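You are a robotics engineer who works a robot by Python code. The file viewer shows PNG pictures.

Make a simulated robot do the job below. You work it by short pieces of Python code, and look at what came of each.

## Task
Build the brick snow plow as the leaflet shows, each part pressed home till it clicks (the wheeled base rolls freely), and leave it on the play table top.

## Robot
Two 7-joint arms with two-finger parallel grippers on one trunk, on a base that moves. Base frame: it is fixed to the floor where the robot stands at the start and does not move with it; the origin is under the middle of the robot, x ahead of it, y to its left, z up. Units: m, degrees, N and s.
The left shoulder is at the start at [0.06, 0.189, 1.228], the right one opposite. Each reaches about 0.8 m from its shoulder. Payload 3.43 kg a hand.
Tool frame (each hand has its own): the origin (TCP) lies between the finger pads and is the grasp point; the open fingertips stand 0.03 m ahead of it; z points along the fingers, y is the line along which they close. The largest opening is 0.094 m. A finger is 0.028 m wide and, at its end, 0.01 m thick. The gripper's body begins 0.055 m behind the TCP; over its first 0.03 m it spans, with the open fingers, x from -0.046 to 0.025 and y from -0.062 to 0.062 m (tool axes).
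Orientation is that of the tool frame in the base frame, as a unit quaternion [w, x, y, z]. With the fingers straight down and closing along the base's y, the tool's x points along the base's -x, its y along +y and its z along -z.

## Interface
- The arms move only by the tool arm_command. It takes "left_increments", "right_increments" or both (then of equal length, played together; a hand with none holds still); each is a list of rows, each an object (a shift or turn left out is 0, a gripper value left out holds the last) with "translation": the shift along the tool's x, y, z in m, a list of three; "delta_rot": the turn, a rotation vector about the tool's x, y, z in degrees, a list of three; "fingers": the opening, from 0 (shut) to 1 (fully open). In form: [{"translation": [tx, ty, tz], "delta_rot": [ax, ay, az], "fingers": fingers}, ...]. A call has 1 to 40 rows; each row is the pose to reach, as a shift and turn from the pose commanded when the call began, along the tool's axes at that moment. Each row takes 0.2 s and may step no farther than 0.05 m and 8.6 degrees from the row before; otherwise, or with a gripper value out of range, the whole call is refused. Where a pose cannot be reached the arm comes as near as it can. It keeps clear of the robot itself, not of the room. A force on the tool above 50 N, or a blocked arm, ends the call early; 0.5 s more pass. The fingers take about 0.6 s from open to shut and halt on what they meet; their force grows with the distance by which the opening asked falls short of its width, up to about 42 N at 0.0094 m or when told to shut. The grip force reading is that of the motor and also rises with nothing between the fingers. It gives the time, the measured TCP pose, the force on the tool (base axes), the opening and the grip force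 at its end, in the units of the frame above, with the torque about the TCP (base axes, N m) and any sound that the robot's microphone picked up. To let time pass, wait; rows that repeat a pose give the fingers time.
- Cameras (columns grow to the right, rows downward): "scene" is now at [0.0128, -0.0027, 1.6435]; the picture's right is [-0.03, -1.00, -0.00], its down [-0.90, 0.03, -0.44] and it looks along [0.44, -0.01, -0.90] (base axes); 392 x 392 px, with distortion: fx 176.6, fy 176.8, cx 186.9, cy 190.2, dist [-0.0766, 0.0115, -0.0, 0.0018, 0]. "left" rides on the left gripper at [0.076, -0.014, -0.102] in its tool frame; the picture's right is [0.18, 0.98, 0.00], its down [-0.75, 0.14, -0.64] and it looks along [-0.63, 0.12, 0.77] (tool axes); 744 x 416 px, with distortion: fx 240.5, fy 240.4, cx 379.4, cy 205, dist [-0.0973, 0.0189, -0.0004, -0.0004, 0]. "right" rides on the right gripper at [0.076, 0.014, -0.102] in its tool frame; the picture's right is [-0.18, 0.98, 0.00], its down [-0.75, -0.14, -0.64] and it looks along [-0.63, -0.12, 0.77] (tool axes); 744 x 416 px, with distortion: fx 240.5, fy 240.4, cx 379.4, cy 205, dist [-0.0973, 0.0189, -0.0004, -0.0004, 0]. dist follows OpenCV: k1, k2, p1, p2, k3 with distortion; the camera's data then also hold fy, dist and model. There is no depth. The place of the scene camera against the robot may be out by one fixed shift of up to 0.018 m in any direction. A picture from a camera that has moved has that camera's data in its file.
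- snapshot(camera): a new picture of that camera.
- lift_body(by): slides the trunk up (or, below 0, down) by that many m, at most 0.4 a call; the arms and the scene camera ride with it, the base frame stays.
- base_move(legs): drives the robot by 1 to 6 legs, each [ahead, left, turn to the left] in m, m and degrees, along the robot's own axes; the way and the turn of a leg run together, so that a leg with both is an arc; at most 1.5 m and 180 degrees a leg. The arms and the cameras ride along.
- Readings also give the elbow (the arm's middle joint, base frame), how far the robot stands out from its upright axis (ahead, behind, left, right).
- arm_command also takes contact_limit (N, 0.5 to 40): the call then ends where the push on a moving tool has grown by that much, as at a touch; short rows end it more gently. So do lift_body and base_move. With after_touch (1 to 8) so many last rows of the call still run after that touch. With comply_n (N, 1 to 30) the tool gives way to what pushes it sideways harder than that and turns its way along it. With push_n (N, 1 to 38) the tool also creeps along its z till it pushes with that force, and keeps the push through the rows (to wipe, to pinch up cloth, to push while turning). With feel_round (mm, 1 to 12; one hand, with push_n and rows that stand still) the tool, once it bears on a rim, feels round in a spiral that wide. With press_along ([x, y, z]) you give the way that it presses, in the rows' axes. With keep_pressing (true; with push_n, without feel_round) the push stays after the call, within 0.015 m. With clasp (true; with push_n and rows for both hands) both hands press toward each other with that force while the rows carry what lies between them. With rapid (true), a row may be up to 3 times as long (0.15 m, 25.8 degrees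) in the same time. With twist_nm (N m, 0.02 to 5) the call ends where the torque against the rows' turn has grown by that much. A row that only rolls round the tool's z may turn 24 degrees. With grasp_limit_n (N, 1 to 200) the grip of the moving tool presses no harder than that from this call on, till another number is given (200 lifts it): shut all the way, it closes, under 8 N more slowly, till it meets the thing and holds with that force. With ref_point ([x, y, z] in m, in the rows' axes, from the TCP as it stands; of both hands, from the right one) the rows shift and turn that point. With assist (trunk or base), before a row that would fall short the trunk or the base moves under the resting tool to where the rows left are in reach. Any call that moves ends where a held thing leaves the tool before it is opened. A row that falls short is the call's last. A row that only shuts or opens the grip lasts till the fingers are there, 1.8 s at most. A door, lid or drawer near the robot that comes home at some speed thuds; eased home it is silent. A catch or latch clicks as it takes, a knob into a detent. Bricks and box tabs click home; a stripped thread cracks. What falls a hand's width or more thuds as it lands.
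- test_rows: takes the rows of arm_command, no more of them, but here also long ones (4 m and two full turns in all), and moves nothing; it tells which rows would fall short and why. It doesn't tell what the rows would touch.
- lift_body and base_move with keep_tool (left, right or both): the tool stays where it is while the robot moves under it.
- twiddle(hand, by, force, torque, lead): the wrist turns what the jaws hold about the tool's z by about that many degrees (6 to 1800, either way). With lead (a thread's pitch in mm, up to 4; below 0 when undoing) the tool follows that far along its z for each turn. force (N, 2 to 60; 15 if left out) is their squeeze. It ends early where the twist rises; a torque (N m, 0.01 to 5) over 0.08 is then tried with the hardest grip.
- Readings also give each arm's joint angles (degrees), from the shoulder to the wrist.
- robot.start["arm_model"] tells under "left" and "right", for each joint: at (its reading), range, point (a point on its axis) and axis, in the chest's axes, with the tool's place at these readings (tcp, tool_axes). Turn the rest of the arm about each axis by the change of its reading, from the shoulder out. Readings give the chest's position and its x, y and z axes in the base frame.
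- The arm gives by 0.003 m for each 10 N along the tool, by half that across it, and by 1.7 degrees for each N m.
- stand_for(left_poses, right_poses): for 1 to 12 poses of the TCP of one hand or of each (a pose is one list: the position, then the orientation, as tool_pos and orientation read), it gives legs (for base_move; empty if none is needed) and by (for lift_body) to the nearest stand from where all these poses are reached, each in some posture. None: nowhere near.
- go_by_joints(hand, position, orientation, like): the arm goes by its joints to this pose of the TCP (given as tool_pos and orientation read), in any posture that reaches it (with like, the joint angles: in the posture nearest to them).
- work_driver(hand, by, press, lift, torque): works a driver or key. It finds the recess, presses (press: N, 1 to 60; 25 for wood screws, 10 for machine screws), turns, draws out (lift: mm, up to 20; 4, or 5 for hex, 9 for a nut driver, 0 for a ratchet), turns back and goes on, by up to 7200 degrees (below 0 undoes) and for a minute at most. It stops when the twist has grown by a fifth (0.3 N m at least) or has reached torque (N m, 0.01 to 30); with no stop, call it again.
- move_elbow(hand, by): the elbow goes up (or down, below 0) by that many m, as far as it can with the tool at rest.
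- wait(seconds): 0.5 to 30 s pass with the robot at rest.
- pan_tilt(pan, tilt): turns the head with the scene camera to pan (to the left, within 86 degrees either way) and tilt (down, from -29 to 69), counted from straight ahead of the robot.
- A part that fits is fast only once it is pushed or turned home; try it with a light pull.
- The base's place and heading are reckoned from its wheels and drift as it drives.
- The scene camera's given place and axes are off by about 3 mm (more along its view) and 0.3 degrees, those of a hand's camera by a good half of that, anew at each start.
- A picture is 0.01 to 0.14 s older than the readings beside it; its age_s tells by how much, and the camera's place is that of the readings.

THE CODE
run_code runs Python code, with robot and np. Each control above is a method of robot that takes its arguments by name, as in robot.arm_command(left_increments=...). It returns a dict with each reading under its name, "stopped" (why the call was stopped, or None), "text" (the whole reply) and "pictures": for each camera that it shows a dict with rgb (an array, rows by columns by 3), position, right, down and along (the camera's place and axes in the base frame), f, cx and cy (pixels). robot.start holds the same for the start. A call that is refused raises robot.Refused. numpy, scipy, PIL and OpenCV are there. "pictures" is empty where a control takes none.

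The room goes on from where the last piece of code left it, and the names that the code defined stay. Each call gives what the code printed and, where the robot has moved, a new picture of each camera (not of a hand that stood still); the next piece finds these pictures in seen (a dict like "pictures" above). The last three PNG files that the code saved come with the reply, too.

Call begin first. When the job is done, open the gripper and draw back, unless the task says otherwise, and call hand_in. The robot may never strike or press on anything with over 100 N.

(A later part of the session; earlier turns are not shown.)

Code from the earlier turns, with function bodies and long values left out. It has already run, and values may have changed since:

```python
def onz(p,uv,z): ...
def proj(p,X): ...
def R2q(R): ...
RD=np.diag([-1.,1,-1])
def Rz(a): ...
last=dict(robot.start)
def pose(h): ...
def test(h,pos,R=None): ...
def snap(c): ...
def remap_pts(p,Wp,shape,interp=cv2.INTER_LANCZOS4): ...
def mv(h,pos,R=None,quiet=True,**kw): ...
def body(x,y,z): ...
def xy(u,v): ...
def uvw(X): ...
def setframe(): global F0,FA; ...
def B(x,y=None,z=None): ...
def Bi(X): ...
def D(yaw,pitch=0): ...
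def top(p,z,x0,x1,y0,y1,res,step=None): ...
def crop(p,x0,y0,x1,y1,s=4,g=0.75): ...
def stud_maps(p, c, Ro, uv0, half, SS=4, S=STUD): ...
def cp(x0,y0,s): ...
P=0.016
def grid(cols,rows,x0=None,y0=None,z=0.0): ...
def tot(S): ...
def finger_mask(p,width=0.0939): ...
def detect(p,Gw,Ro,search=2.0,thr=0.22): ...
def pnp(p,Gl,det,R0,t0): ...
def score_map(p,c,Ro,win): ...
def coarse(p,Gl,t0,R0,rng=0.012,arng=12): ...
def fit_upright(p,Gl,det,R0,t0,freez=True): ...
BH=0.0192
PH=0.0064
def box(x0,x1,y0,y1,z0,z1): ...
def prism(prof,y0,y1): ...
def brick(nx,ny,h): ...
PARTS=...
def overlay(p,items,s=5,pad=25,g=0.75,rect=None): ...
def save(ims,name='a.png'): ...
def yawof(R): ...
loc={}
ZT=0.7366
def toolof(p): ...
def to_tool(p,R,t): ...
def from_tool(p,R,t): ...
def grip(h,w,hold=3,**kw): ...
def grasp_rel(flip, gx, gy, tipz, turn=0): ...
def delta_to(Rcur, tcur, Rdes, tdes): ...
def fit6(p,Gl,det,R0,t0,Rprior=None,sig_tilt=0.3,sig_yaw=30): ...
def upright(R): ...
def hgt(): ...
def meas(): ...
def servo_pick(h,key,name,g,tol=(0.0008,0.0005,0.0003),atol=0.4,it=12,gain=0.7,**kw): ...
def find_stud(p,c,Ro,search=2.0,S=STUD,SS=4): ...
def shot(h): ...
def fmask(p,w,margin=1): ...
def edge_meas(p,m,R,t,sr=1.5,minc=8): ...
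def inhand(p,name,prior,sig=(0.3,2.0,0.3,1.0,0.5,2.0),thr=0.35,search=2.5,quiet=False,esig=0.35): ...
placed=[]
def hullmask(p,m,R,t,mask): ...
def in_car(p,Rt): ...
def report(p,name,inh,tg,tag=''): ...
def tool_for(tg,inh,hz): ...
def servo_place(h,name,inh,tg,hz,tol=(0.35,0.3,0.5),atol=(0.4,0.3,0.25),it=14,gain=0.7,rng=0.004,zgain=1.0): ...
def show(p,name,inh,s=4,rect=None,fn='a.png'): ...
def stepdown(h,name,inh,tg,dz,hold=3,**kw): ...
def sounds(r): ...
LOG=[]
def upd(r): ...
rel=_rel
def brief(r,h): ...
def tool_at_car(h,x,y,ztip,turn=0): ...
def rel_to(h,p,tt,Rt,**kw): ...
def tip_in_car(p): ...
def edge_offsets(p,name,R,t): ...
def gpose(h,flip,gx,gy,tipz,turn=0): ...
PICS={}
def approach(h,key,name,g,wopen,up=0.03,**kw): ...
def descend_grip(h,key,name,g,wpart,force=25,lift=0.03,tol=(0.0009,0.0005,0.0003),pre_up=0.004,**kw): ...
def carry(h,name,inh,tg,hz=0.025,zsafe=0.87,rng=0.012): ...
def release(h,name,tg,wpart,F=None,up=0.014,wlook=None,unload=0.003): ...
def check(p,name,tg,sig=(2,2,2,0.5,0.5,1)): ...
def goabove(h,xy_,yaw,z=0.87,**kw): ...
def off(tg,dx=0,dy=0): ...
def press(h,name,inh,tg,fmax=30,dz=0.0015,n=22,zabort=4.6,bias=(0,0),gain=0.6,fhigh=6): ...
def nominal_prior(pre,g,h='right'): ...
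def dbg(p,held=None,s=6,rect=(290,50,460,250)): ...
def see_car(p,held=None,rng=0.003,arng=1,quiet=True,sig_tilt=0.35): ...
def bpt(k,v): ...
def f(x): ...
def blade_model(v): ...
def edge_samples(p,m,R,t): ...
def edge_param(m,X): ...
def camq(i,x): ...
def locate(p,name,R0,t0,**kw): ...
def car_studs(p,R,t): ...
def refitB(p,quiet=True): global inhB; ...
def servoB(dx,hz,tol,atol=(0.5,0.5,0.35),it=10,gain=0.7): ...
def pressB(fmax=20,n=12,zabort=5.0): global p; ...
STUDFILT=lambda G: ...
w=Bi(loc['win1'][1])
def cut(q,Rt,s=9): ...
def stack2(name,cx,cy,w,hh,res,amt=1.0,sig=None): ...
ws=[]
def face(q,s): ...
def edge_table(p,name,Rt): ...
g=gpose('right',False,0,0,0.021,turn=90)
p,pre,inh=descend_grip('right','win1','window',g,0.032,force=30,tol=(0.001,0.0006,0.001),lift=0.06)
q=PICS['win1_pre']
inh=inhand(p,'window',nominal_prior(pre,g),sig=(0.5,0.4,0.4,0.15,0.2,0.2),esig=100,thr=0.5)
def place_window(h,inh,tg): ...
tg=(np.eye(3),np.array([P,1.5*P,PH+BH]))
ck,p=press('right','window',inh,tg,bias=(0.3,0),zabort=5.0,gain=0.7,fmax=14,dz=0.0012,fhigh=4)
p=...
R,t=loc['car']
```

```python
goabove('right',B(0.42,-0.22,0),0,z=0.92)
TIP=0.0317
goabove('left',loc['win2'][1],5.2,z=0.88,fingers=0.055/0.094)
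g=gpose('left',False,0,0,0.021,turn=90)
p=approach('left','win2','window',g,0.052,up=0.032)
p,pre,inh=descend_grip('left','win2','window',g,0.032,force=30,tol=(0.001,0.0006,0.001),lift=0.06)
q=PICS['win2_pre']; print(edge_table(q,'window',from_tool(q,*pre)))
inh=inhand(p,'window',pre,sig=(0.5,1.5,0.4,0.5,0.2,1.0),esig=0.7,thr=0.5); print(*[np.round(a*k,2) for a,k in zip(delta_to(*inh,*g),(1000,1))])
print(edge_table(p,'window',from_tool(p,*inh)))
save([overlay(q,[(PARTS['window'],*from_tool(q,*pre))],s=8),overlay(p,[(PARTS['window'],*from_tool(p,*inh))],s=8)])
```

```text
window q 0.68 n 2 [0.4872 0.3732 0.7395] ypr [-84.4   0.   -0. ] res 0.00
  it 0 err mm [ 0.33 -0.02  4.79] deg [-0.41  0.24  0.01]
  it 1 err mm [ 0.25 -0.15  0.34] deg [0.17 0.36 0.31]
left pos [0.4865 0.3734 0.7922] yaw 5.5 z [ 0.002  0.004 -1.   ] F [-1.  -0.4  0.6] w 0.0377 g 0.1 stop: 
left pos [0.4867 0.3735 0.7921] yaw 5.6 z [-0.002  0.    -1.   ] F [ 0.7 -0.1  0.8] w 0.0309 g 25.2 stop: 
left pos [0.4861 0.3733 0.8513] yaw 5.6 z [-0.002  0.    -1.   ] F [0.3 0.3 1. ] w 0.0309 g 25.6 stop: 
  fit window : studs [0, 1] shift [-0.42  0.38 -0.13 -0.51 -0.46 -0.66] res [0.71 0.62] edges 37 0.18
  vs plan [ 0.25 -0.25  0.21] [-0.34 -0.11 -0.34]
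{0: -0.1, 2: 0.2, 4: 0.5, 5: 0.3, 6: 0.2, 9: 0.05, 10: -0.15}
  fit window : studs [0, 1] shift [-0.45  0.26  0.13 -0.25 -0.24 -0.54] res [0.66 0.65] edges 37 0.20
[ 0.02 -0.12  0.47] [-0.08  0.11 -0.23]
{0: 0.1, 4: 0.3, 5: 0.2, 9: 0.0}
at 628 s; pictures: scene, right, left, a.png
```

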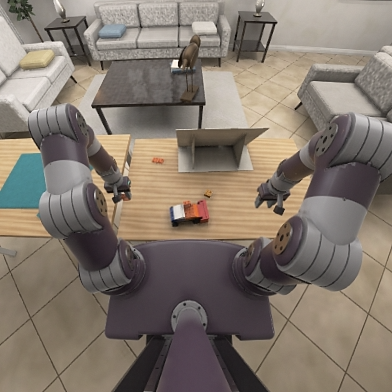

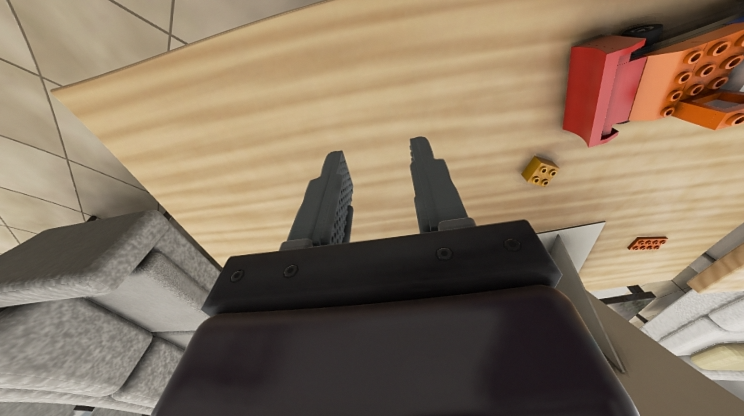

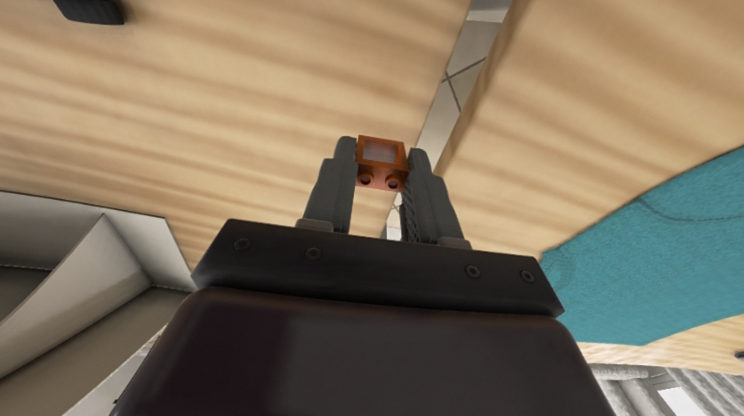

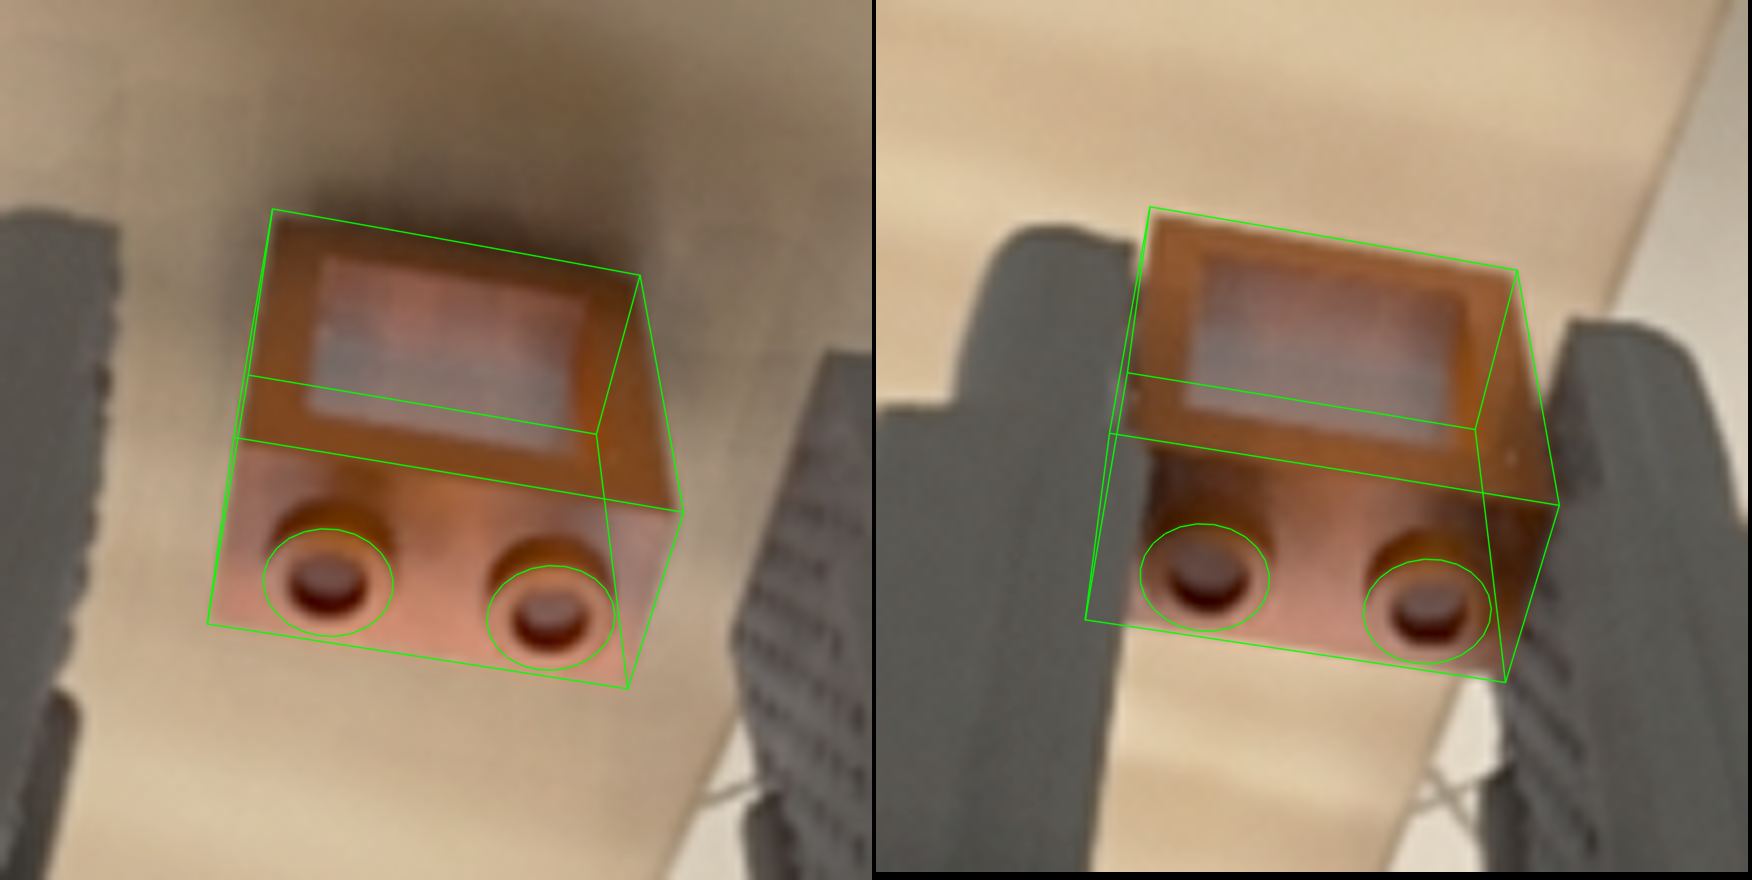

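```python
p0,R0=pose('left'); mv('left',np.r_[p0[:2],0.915],R0)
tg=(np.eye(3),np.array([P,-1.5*P,PH+BH]))
p=place_window('left',inh,tg)
dbg(p,('window',inh),rect=(250,60,520,240),s=5)
```

```text
car q 0.47 n 8 [0.4259 0.1007 0.7709] ypr [-81.08  -0.07  -0.35] res 0.15
  it 0 part-target mm [-4.7   3.29 24.77] deg [ 0.15 -0.62 -0.35] car [0.4258 0.1012 0.7714] -80.7
  it 7 part-target mm [ 0.32 -0.05 15.96] deg [0.03 0.19 0.01] car [0.4249 0.1017 0.7718] -80.7
  it 0 part-target mm [ 0.91 -0.07 15.96] deg [ 0.09 -0.12 -0.05] car [0.4248 0.102  0.7719] -80.6
  it 3 part-target mm [0.19 0.7  7.97] deg [ 0.29 -0.25 -0.44] car [0.4256 0.101  0.7724] -80.8
  it 0 part-target mm [1.21 0.47 8.8 ] deg [ 0.15 -0.15 -0.29] car [0.4259 0.1012 0.7716] -81.0
   ## t=640.7 ['heard: click']
left pos [0.4044 0.087  0.8489] yaw 7.0 z [ 0.     0.002 -1.   ] F [-3.3 -0.2 10.4] w 0.0309 g 25.0 stop: 
   ## t=642.3 ['heard: pop, click']
left pos [0.4054 0.0971 0.8486] yaw 6.3 z [ 0.001 -0.008 -1.   ] F [-5.4 -0.9 21.1] w 0.0309 g 25.0 stop: 
   ## t=644.6 ['heard: pop', 'stops so far: 1, the hardest at 56 N']
left pos [0.4102 0.1101 0.8433] yaw 9.0 z [-0.006  0.008 -1.   ] F [-0.9  0.1  3.8] w 0.031 g 25.3 stop: stopped in row 2 (left hand): the force on the tool passed its limit at 56 N (the readings are from after the 
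[-56.   8.  23.] [ 1.5 -0.9] 0.17
[-56. -24.  23.] [-0.22  0.32] 0.22
[-56.  -8.  23.] [ 1.15 -1.95] 0.19
at 645 s; hardest force stop 56 N; pictures: scene, left, a.png
```

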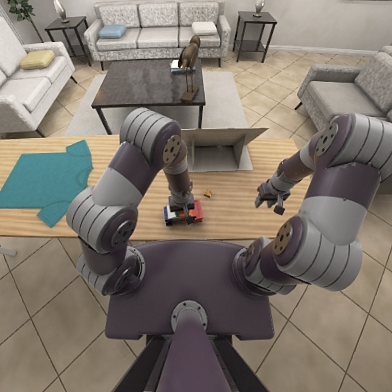

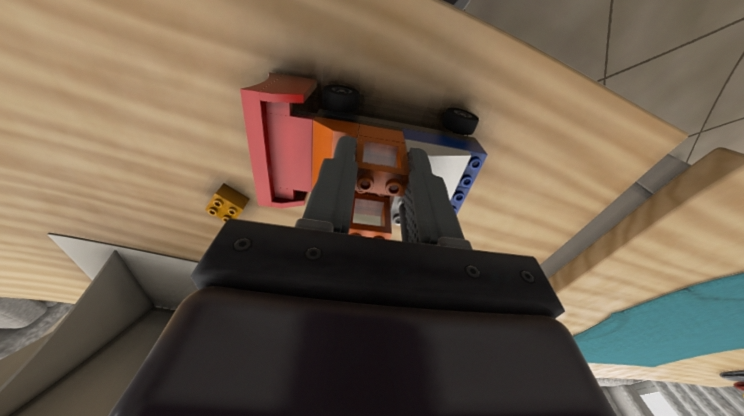

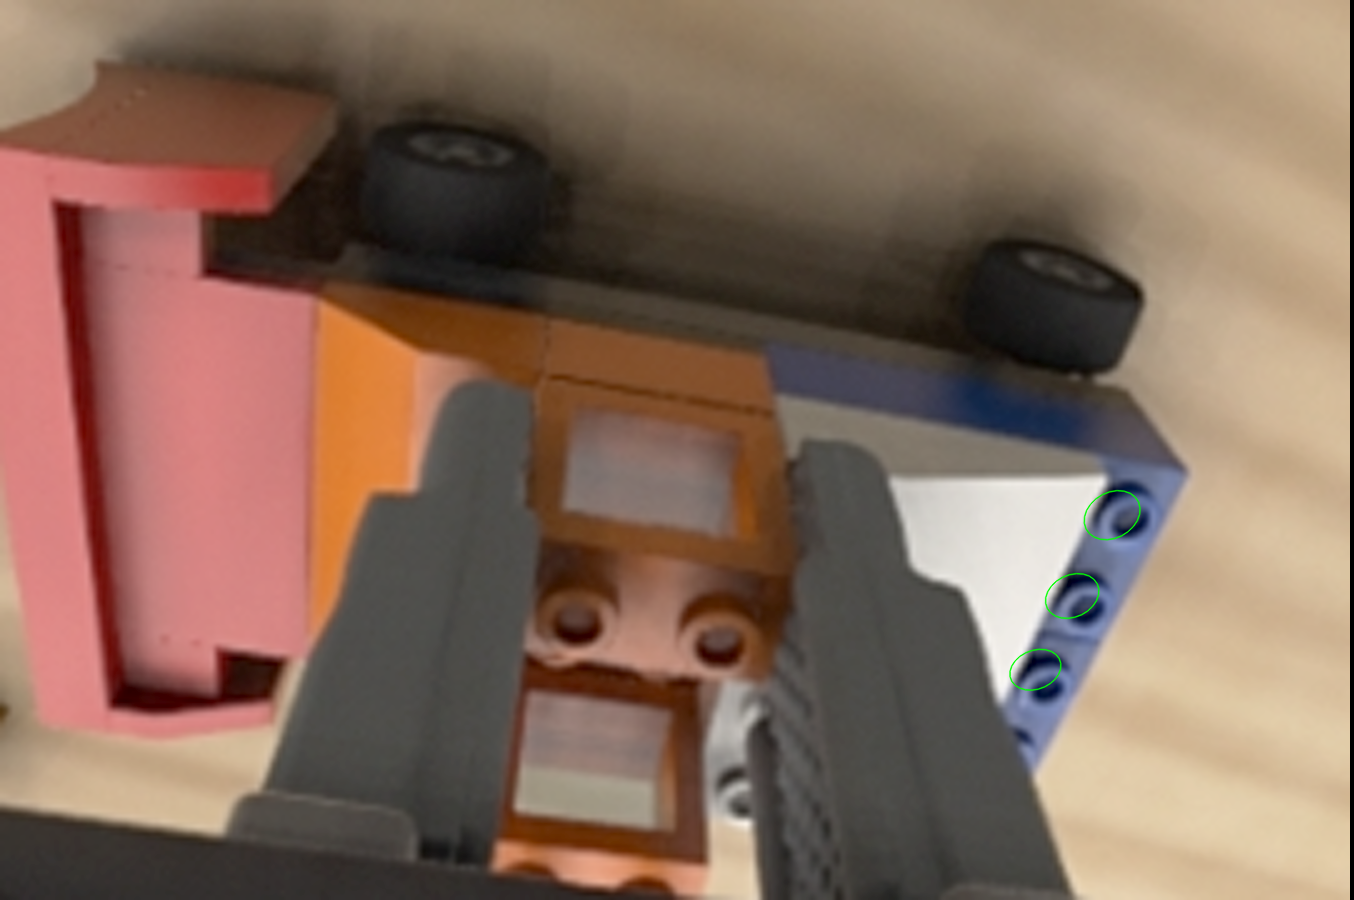

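```python
r=upd(robot.wait(seconds=0.6)); brief(r,'left'); print(r['left_mean force'])
pl=shot('left')
print(Bi(loc['car'][1]),yawof(loc['car'][0]))
Rv=D(90,-35)
tcp=B(0.43,-0.06,0.86)
print(test('right',B(0.43,-0.12,0.90),D(60,-20)))
mv('right',B(0.43,-0.12,0.90),D(60,-20)); mv('right',tcp,D(90,-30),fingers=1.0,hold=2,quiet=False)
pr=shot('right'); save([crop(pr,230,30,530,240,5)])
```

```text
## t=645.6 ['stops so far: 1, the hardest at 56 N']
left pos [0.4101 0.1099 0.8433] yaw 9.0 z [-0.004  0.008 -1.   ] F [ 0.2 -0.3  5.9] w 0.031 g 25.9 stop: 
[-0.34, -0.3, 5.84]
[0.4287 0.1322 0.7552] -81.88934997075907
every row is in reach
   ## t=647.9 ['stops so far: 1, the hardest at 56 N']
   ## t=650.2 ['stops so far: 1, the hardest at 56 N']
right pos [ 0.432  -0.0629  0.8598] yaw 89.7 z [-0.001  0.503 -0.864] F [-0.1 -0.1 -1.2] w 0.0941 g 0.2 stop:
at 650 s; pictures: scene, right, a.png
```

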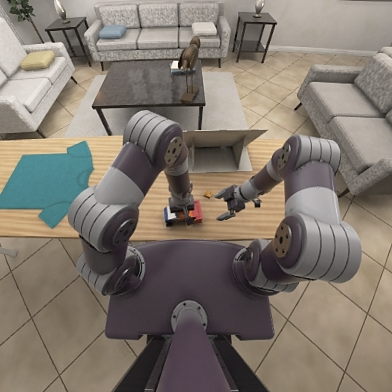

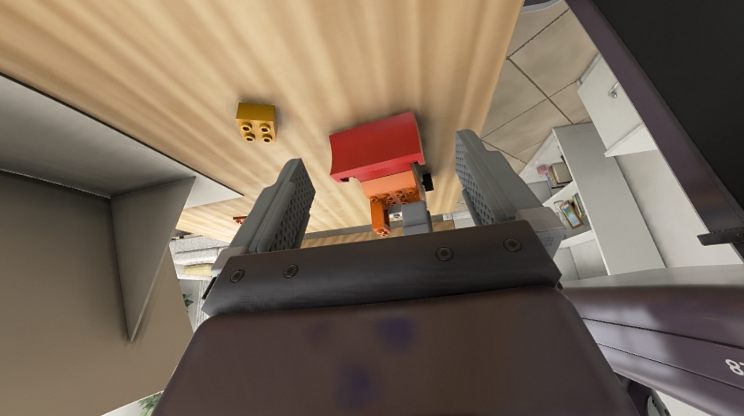

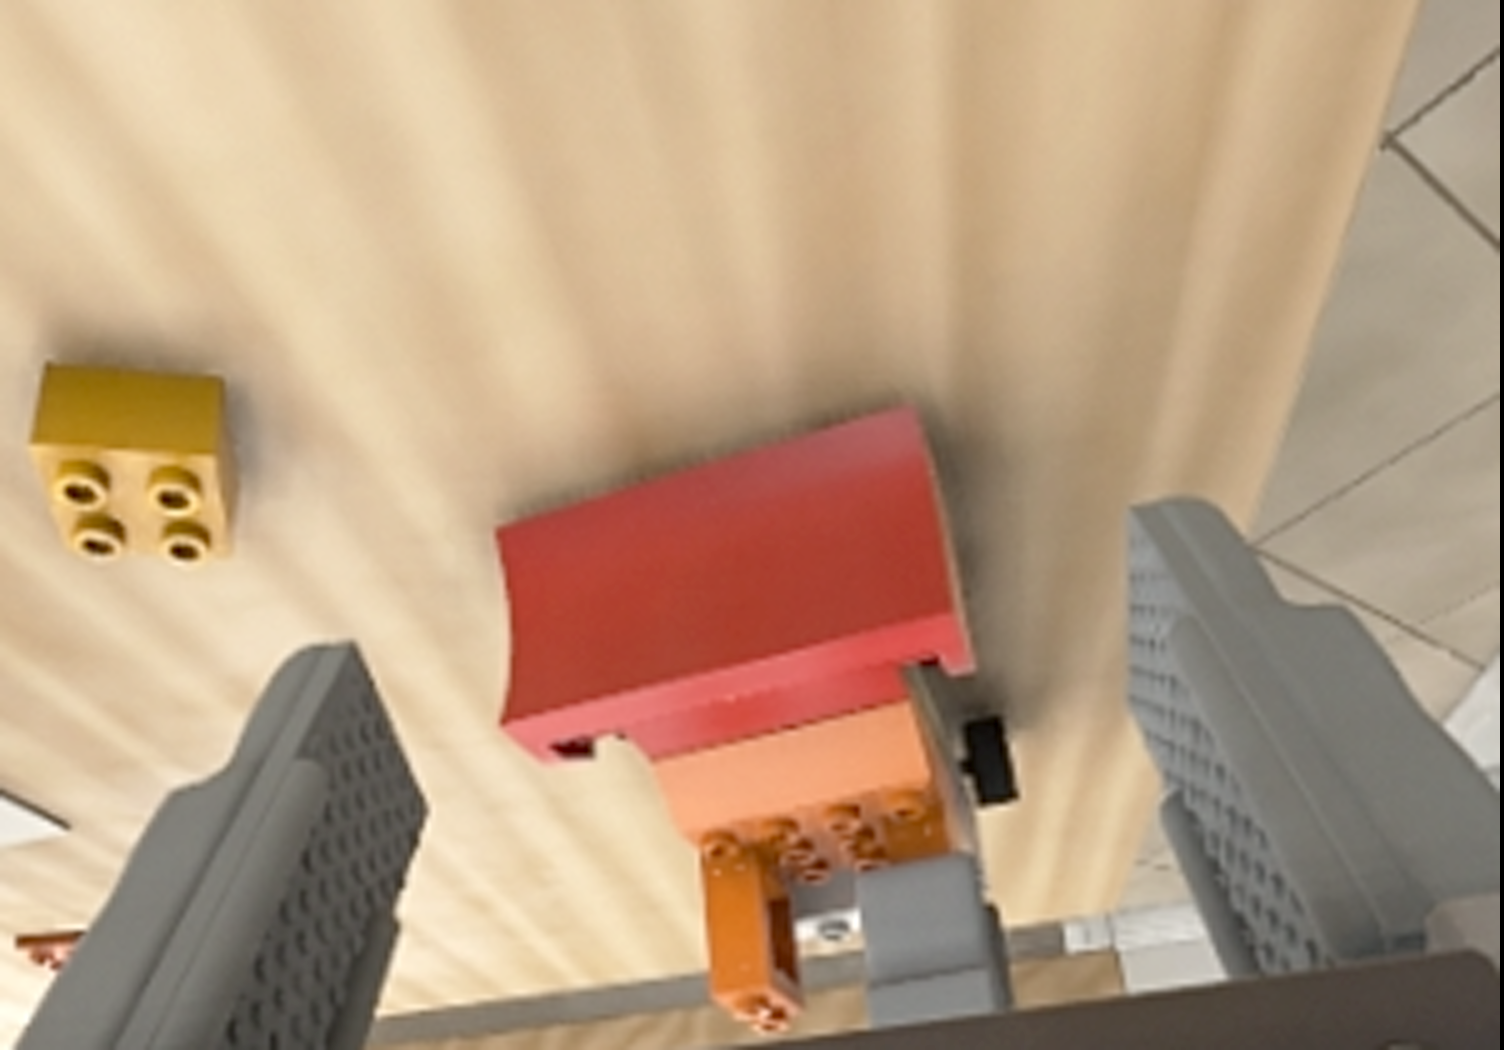

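```python
_sounds=sounds
def sounds(r): return [l for l in _sounds(r) if not l.startswith('stops so far')]
rel('left',(0,0,-0.001),hold=1,quiet=False)
grip('left',0.042)
rel('left',(0,0,-0.06),n=4,quiet=False)
pl=shot('left')
goabove('left',B(0.42,0.36,0),9,z=0.93)
TIP=0.0325
mv('right',B(0.43,0.0,0.92),D(45)); mv('right',B(0.43,0.115,0.885),D(9),hold=2)
p=shot('right')
loc['car']=(Rz(FA-81.5),B(0.430,0.127,0.7693))
save([crop(p,230,0,530,220,5)])
```

```text
left pos [0.4099 0.1104 0.8433] yaw 9.1 z [-0.003  0.01  -1.   ] F [0.2 0.5 4. ] w 0.031 g 25.3 stop: 
left pos [0.4098 0.1105 0.8436] yaw 9.0 z [-0.003  0.01  -1.   ] F [ 0.4 -0.8  0. ] w 0.0419 g 0.1 stop: 
left pos [0.4099 0.1105 0.904 ] yaw 9.0 z [-0.002  0.008 -1.   ] F [-0.4 -0.3  0.1] w 0.0419 g 0.1 stop:
at 661 s; pictures: scene, right, left, a.png
```

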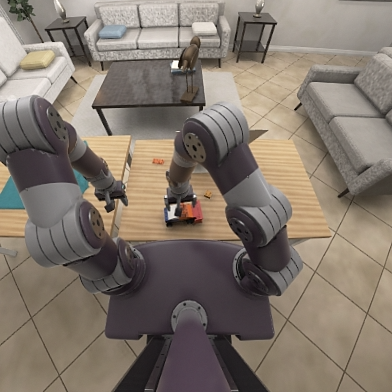

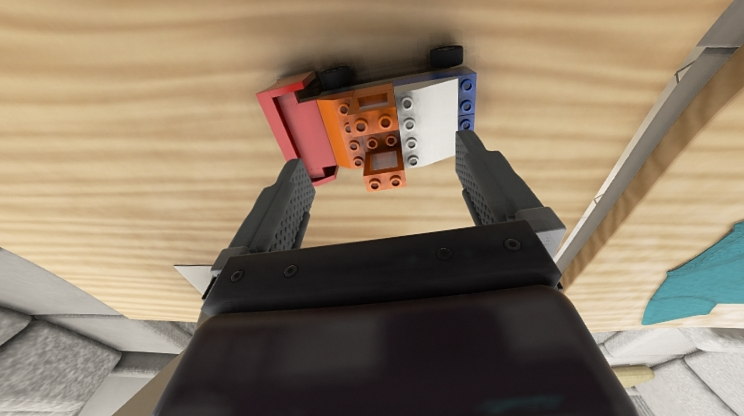

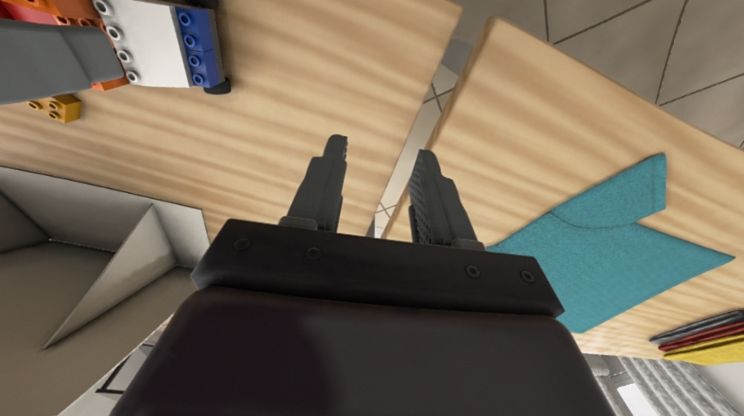

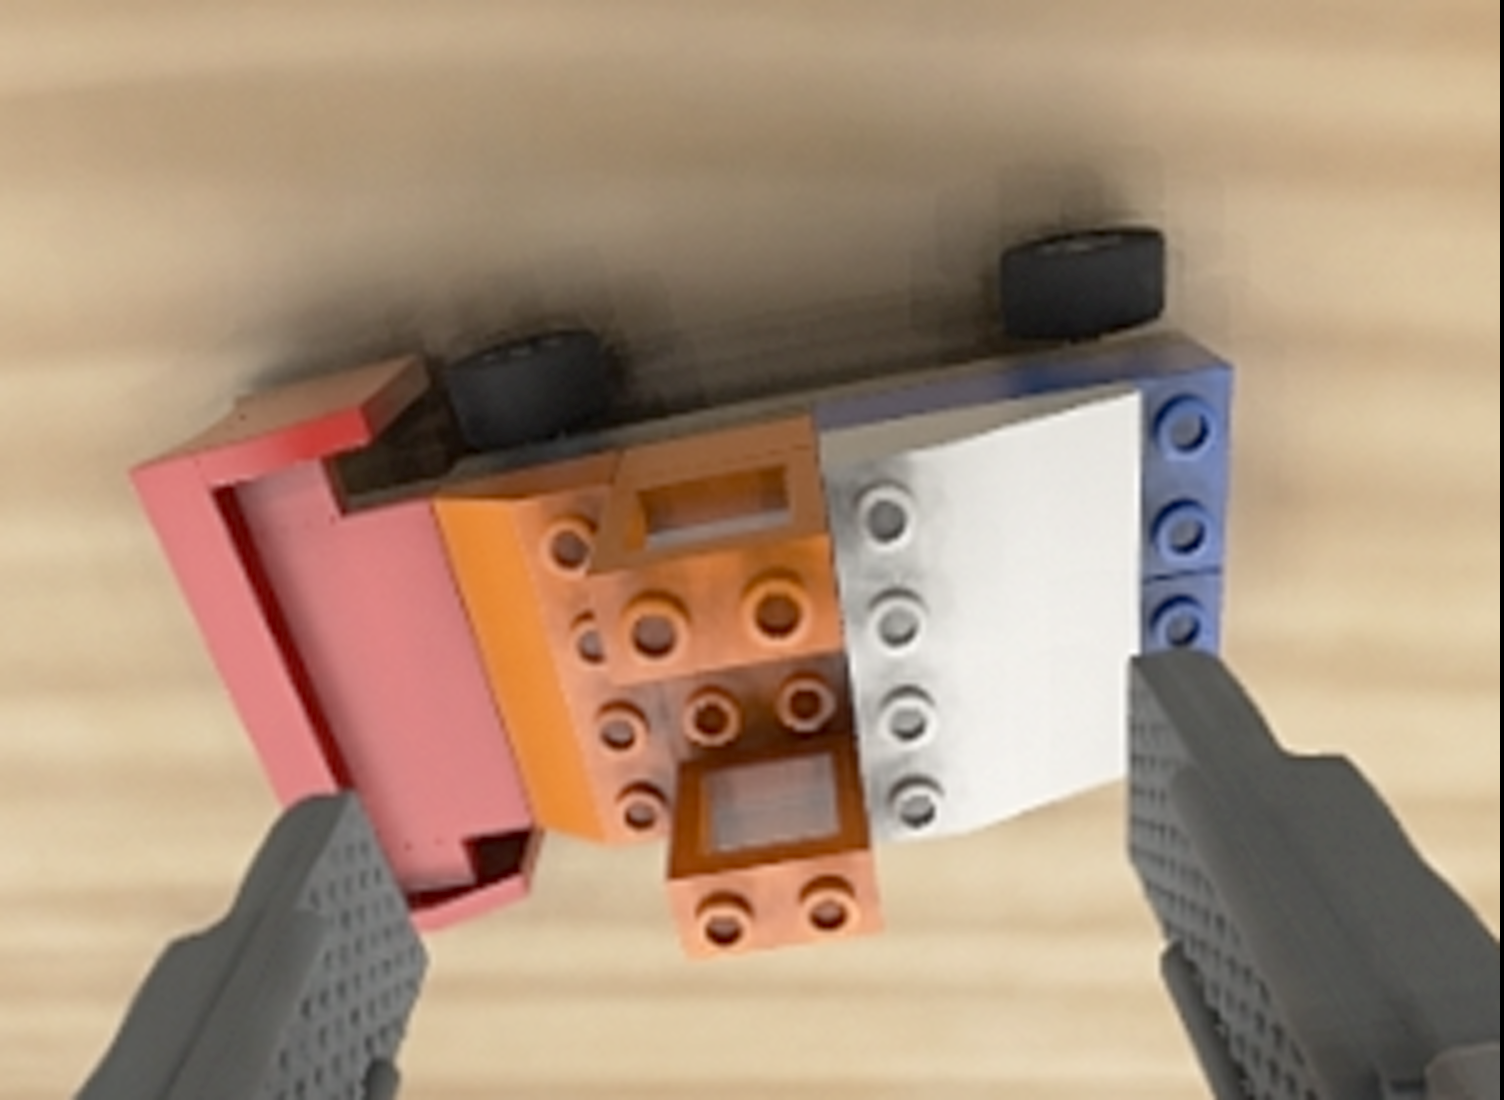

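```python
tgW2=tg; placed.append(('window',tg[0].copy(),tg[1].copy()))
_see_car=see_car
def see_car(p,held=None,rng=0.003,arng=1,quiet=True,sig_tilt=0.35):
    old=loc['car']; R,t=_see_car(p,held,rng,arng,quiet,sig_tilt)
    zref=0.7693 if p['hand']=='right' else 0.7708
    if abs(t[2]-zref)>0.0028 or NDET[0]<4 or (rng<=0.004 and abs(yawof(R)-yawof(old[0]))>1.5):
        loc['car']=old; raise RuntimeError('car fit unsafe: z %.4f n %d'%(t[2],NDET[0]))
    return R,t
NDET=[0]; _fit6=fit6
def fit6(p,Gl,det,*a,**k):
    out=_fit6(p,Gl,det,*a,**k); NDET[0]=int((np.linalg.norm(out[2],axis=1)<0.4).sum()); return out
def audit(p):
    R,t=loc['car']; G=car_studs(p,R,t); det=detect(p,G@R.T+t,R,search=2.0,thr=0.36); out={}
    for i,uv,s_ in det:
        for k,(n,Rp,tp) in enumerate(placed):
            if len(PARTS[n]['G']) and np.linalg.norm(PARTS[n]['G']+tp-G[i],axis=1).min()<1e-5:
                X=R@G[i]+t; u0=proj(p,X); dz=proj(p,X+R[:,2]*0.001)-u0; d=uv-u0
                out.setdefault('%s%d'%(n,k),[]).append((d,dz))
    for k,v in out.items():
        d=np.array([a for a,b in v]); dz=np.array([b for a,b in v]); m=np.median(d,0); z=dz.mean(0)
        print('  ',k,len(v),'px',np.round(m,2),'as height %.2f mm (%.2f px/mm)'%(m@z/(z@z),np.linalg.norm(z)))
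see_car(p,rng=0.012,arng=4,quiet=False); audit(p)
for yaw,o in [(9,(-0.05,0)),(60,(-0.025,-0.04)),(-60,(-0.025,0.04))]:
    c=Bi(loc['car'][1]); mv('right',B(c[0]+o[0]+0.002,c[1]+o[1]-0.015,0.878),D(yaw),hold=2); p=shot('right')
    see_car(p,rng=0.005,quiet=False); audit(p)
```

```text
car q 0.61 n 12 [0.4292 0.1291 0.7692] ypr [-81.16   0.15  -0.15] res 0.07
   blue2 1 px [-0.05  0.04] as height 0.01 mm (0.57 px/mm)
   blue3 2 px [0.03 0.01] as height 0.05 mm (0.52 px/mm)
   obrick4 2 px [0.06 0.07] as height 0.13 mm (0.53 px/mm)
   oslope5 1 px [ 0.05 -0.05] as height -0.11 mm (0.55 px/mm)
   white7 4 px [-0.06 -0.07] as height -0.15 mm (0.55 px/mm)
   window8 2 px [0.03 0.3 ] as height 0.39 mm (0.77 px/mm)
   window9 2 px [0.39 1.84] as height 3.02 mm (0.60 px/mm)
car q 0.64 n 6 [0.4291 0.1296 0.7691] ypr [-81.03  -0.03  -0.05] res 0.07
   blue2 1 px [ 0.01 -0.06] as height -0.08 mm (0.66 px/mm)
   oslope5 1 px [ 0.07 -0.01] as height -0.02 mm (0.66 px/mm)
   white7 4 px [-0.01  0.04] as height 0.05 mm (0.69 px/mm)
   window8 1 px [-0.02  0.22] as height 0.25 mm (0.85 px/mm)
   window9 2 px [0.35 1.48] as height 1.81 mm (0.81 px/mm)
car q 0.52 n 11 [0.4284 0.1309 0.7699] ypr [-81.2   -0.44  -0.73] res 0.15
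   blue2 2 px [ 0.01 -0.  ] as height 0.00 mm (0.67 px/mm)
   blue3 2 px [-0.02 -0.59] as height -0.84 mm (0.68 px/mm)
   obrick4 2 px [-0.11 -0.63] as height -0.96 mm (0.66 px/mm)
   oslope5 4 px [0.1 0. ] as height -0.01 mm (0.63 px/mm)
   white7 1 px [-0.08 -0.03] as height -0.05 mm (0.74 px/mm)
   window8 2 px [-0.12  0.03] as height 0.04 mm (0.88 px/mm)
   window9 2 px [-1.1  0.3] as height 0.15 mm (0.86 px/mm)
car q 0.58 n 12 [0.4277 0.1312 0.7693] ypr [-81.2    0.37  -0.64] res 0.09
   blue2 2 px [-0.06 -0.04] as height -0.13 mm (0.50 px/mm)
   blue3 2 px [0.1  0.03] as height 0.13 mm (0.41 px/mm)
   obrick4 1 px [ 0.09 -0.02] as height -0.02 mm (0.66 px/mm)
   oslope5 1 px [-0.07 -0.11] as height -0.18 mm (0.67 px/mm)
   white7 4 px [-0.09 -0.01] as height -0.03 mm (0.67 px/mm)
   window8 2 px [0.12 0.12] as height 0.16 mm (0.88 px/mm)
   window9 2 px [1.34 0.18] as height 0.14 mm (0.86 px/mm)
at 667 s; pictures: scene, right
```

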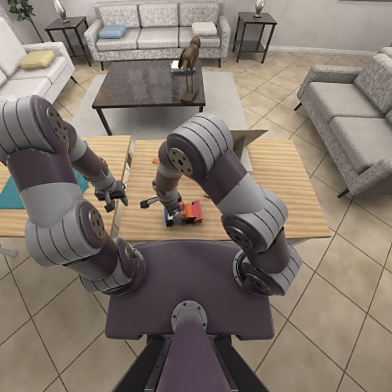

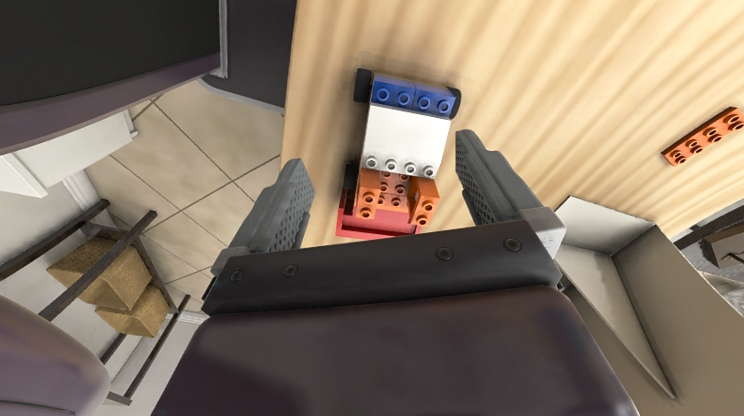

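```python
placed.pop(); tg=tgW2
def wnom(p): return to_tool(p,loc['car'][0],loc['car'][0]@tg[1]+loc['car'][1])
g=gpose('right',False,0,0,0.023)
def servo_on(h,tg,g,up,tol,it=12,gain=0.7):
    for i in range(it):
        p=shot(h); see_car(p,('window',wnom(p)),rng=0.004)
        dp,rv=delta_to(*wnom(p),g[0],g[1]+[0,0,up]); ok=np.all(np.abs(dp)<np.array(tol)/1000) and np.abs(rv).max()<0.4
        if ok or i==0 or i==it-1: print('  it',i,np.round(dp*1000,2),np.round(rv,2),'n',NDET[0])
        if ok or i==it-1: return p
        k=1 if np.linalg.norm(dp)>0.002 else gain
        r=rel(h,dp*k,rv*k,hold=2,step=0.008,contact_limit=4)
        if r['stopped']: raise RuntimeError('touch')
R,t=loc['car']; R=upright(R); Rt=R@g[0].T; tt=R@tg[1]+t-Rt@g[1]
mv('right',tt+[0,0,0.035],Rt,fingers=0.03/0.094,hold=2)
p=servo_on('right',tg,g,0.028,(1,0.8,2))
p=servo_on('right',tg,g,0.0,(0.8,0.3,1))
R,t=loc['car']; save([overlay(p,[(PARTS['window'],R,R@tg[1]+t)],s=6,pad=70)])
```

```text
it 0 [-0.64  0.62  7.29] [ 0.3   0.1  -0.08] n 11
  it 3 [ 0.04  0.27 -0.96] [0.19 0.29 0.21] n 11
  it 0 [ 0.23  0.15 27.04] [0.17 0.26 0.24] n 12
  it 6 [ 0.13 -0.2  -0.07] [ 0.32 -0.3   0.15] n 10
at 678 s; pictures: scene, right, a.png
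```

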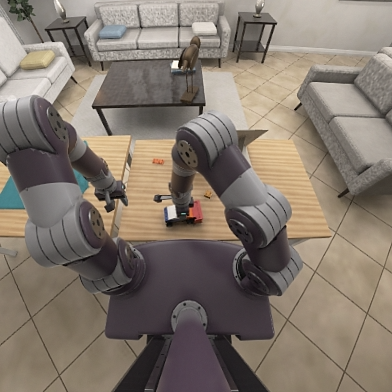

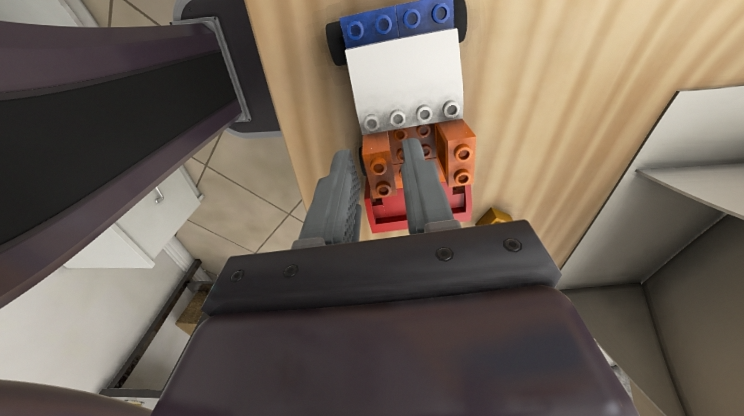

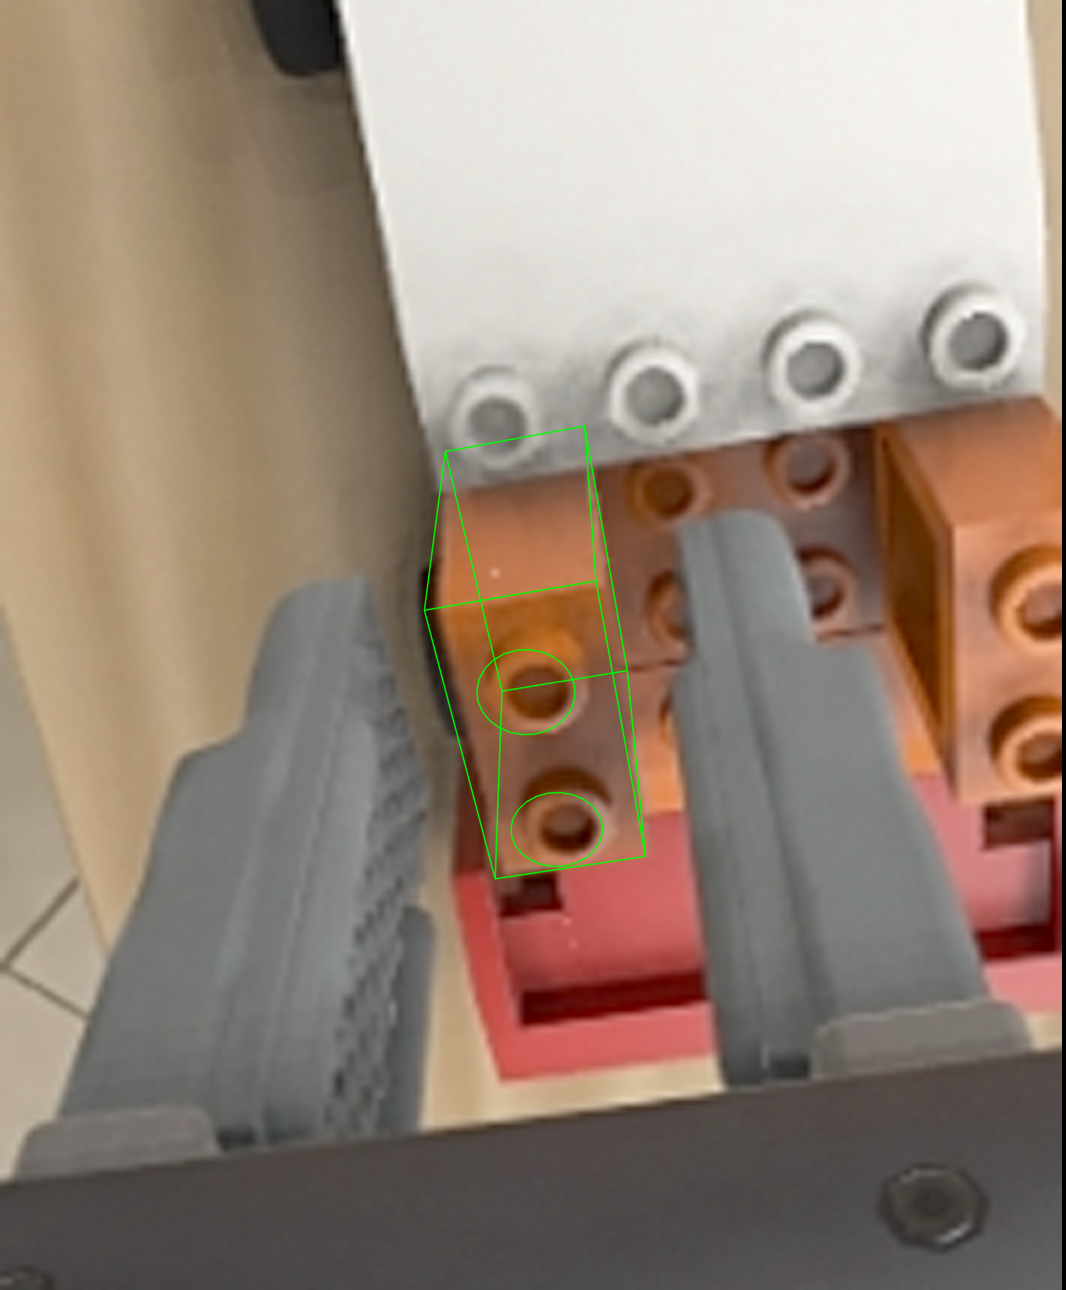

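```python
def wtop(p):
    R,t=loc['car']; out=[]
    for g_ in PARTS['window']['G']+tg[1]:
        X=R@g_+t; r_=find_stud(p,X,R,search=2.5)
        if r_ is not None: out.append((np.round(r_[0]-proj(p,X),2).tolist(),round(float(r_[1]),2)))
    return out
n0=len(LOG)
grip('right',0.021)
r=rel('right',(0,0,0),fingers=0,hold=8,grasp_limit_n=18,quiet=False)
p=shot('right'); see_car(p,('window',wnom(p))); print(tip_in_car(p),wtop(p),r['right_mean force'])
for i in range(6):
    r=rel('right',(0,0,0.0008),hold=3); p=shot('right'); see_car(p,('window',wnom(p))); print(tip_in_car(p),wtop(p),np.round(loc['car'][0].T@r['right_mean force'],1))
    if (len(LOG)>n0 and r['right_mean force'][2]>4) or r['right_mean force'][2]>11: break
print(LOG[n0:])
```

```text
right pos [0.4089 0.1109 0.8519] yaw -81.0 z [-0.004  0.002 -1.   ] F [-0.5 -0.1  0.3] w 0.0212 g 0.0 stop: 
   ## t=681.8 ['heard: click']
right pos [0.4084 0.1116 0.8508] yaw -80.9 z [ 0.001 -0.001 -1.   ] F [0.4 0.2 0.2] w 0.0153 g 15.3 stop: 
[ 16.39 -23.71  48.35] [([0.84, -0.03], 0.27), ([0.52, -0.59], 0.23)] [0.13, 0.25, 0.04]
[ 16.38 -23.73  48.34] [([0.73, -0.02], 0.26), ([0.48, -0.59], 0.24)] [0.3 0.1 2.1]
[ 16.38 -23.74  48.34] [([0.7, -0.04], 0.27), ([0.48, -0.54], 0.24)] [0.1 0.5 2.2]
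[ 16.39 -23.87  48.21] [([0.35, 0.02], 0.26), ([0.19, -0.64], 0.24)] [-0.   1.5  4.4]
[(681.8, ['heard: click'])]
at 685 s; pictures: scene, right
```

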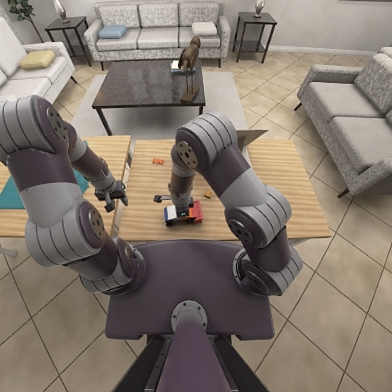

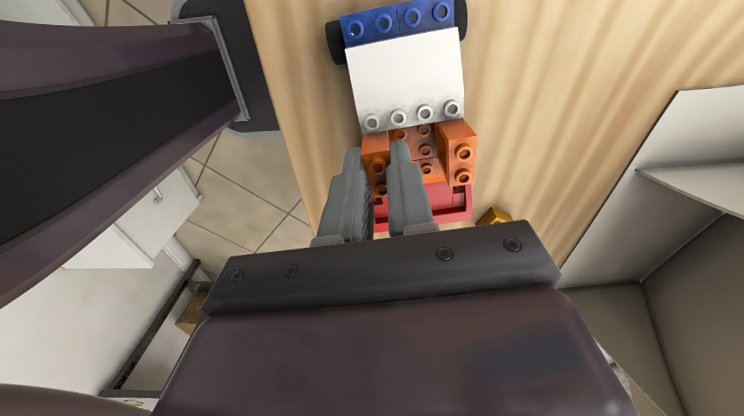

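```python
for i in range(3):
    r=rel('right',(0,0,0.0007),hold=3); p=shot('right'); see_car(p,('window',wnom(p))); print(tip_in_car(p),wtop(p),np.round(loc['car'][0].T@r['right_mean force'],1))
    if r['right_mean force'][2]>7: break
grip('right',0.026)
rel('right',(0,0,-0.03),n=3,quiet=False); grip('right',0.09)
placed.append(('window',tg[0].copy(),tg[1].copy()))
p=shot('right'); see_car(p,quiet=False); audit(p)
c=Bi(loc['car'][1]); mv('right',B(c[0]-0.02,c[1]-0.015,0.885),D(9),hold=2); p=shot('right'); see_car(p,rng=0.005,quiet=False); audit(p)
print(LOG[-4:])
```

```text
[ 16.37 -23.96  48.22] [([0.22, 0.03], 0.26), ([-0.06, -0.65], 0.23)] [0.1 1.9 4.7]
[ 16.38 -24.04  48.17] [([-0.21, 0.0], 0.23), ([-0.32, -0.61], 0.25)] [0.1 1.6 7.5]
right pos [0.4084 0.1128 0.8508] yaw -81.0 z [ 0.006 -0.    -1.   ] F [ 0.2  0.  -0.4] w 0.0261 g 0.1 stop: 
right pos [0.4085 0.1105 0.8783] yaw -81.0 z [ 0.006 -0.    -1.   ] F [-0.2  0.4  0.4] w 0.0261 g 0.1 stop: 
right pos [0.4088 0.1086 0.8771] yaw -81.0 z [-0.    -0.006 -1.   ] F [ 0.3 -0.6  0.2] w 0.0895 g 0.1 stop: 
car q 0.56 n 12 [0.4295 0.1321 0.7685] ypr [-81.19   0.27  -0.37] res 0.06
   blue2 2 px [ 0.04 -0.26] as height 0.25 mm (0.24 px/mm)
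   blue3 2 px [ 0.4  -0.15] as height -8.78 mm (0.04 px/mm)
   obrick4 2 px [ 0.09 -0.05] as height -0.05 mm (0.54 px/mm)
   oslope5 2 px [-0.05  0.  ] as height -0.02 mm (0.59 px/mm)
   white7 4 px [-0.07  0.01] as height -0.03 mm (0.46 px/mm)
   window8 1 px [0.23 0.27] as height 0.47 mm (0.76 px/mm)
   window9 2 px [ 0.02 -0.05] as height -0.06 mm (0.73 px/mm)
car q 0.62 n 13 [0.4291 0.1329 0.77  ] ypr [-81.22   0.04  -0.15] res 0.12
   blue3 2 px [ 0.04 -0.  ] as height 0.04 mm (0.54 px/mm)
   obrick4 2 px [0.12 0.05] as height 0.08 mm (0.57 px/mm)
   oslope5 1 px [ 0.09 -0.06] as height -0.13 mm (0.59 px/mm)
   white7 4 px [-0.11 -0.08] as height -0.16 mm (0.60 px/mm)
   window8 2 px [-0.01  0.25] as height 0.32 mm (0.79 px/mm)
   window9 2 px [0.06 0.  ] as height 0.00 mm (0.69 px/mm)
[(645.6, ['stops so far: 1, the hardest at 56 N']), (647.9, ['stops so far: 1, the hardest at 56 N']), (650.2, ['stops so far: 1, the hardest at 56 N']), (681.8, ['heard: click'])]
at 693 s; pictures: scene, right
```

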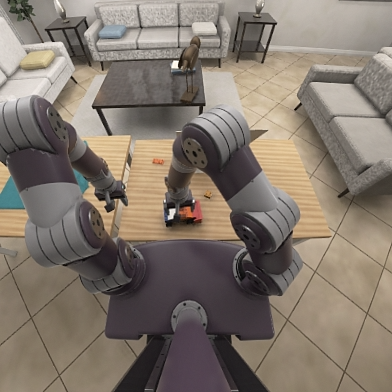

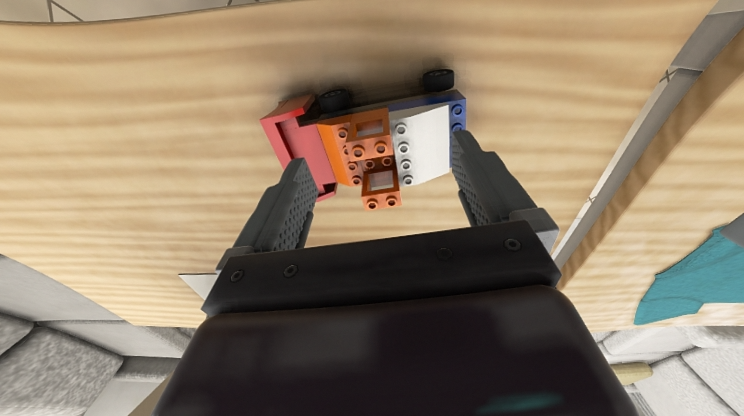

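```python
print(last['chest position'],last['trunk travel left (down, up)'],Bi(np.r_[last['robot x, y, heading'][:2],0]))
q=PICS['rail2_lift']
a=onz(q,(582,197),ZT+0.0105); print(Bi(a),Bi(onz(q,(640,173),ZT+0.0105)))
loc['roof']=locate(q,'roof',Rz(FA-10),B(0.765,0.253,ZT),rng=0.014,arng=10)
goabove('right',B(0.45,-0.22,0),0,z=0.93)
R0,t0=loc['roof']; pos=t0+[0,0,0.033]
print(robot.stand_for(left_poses=[list(pos)+R2q(upright(R0)@RD),list(pos+[0,0,0.05])+R2q(upright(R0)@RD)])['text'])
mv('left',B(0.36,0.36,0.95),D(0),fingers=1.0,hold=1); p=shot('left')
pS=snap('scene'); save([crop(p,150,0,650,260,3)])
```

```text
[0.0315, -0.0755, 1.1161] [-0.689, 0.301] [0.1035 0.083  0.    ]
[0.7483 0.2354 0.7471] [0.7562 0.2837 0.7471]
roof q 0.79 n 8 [0.7668 0.2579 0.7363] ypr [-10.43  -0.05  -0.16] res 0.03
legs: [[0.15, 0.0, 0.0]]
by: 0.0
at 698 s; pictures: scene, right, left, a.png
```

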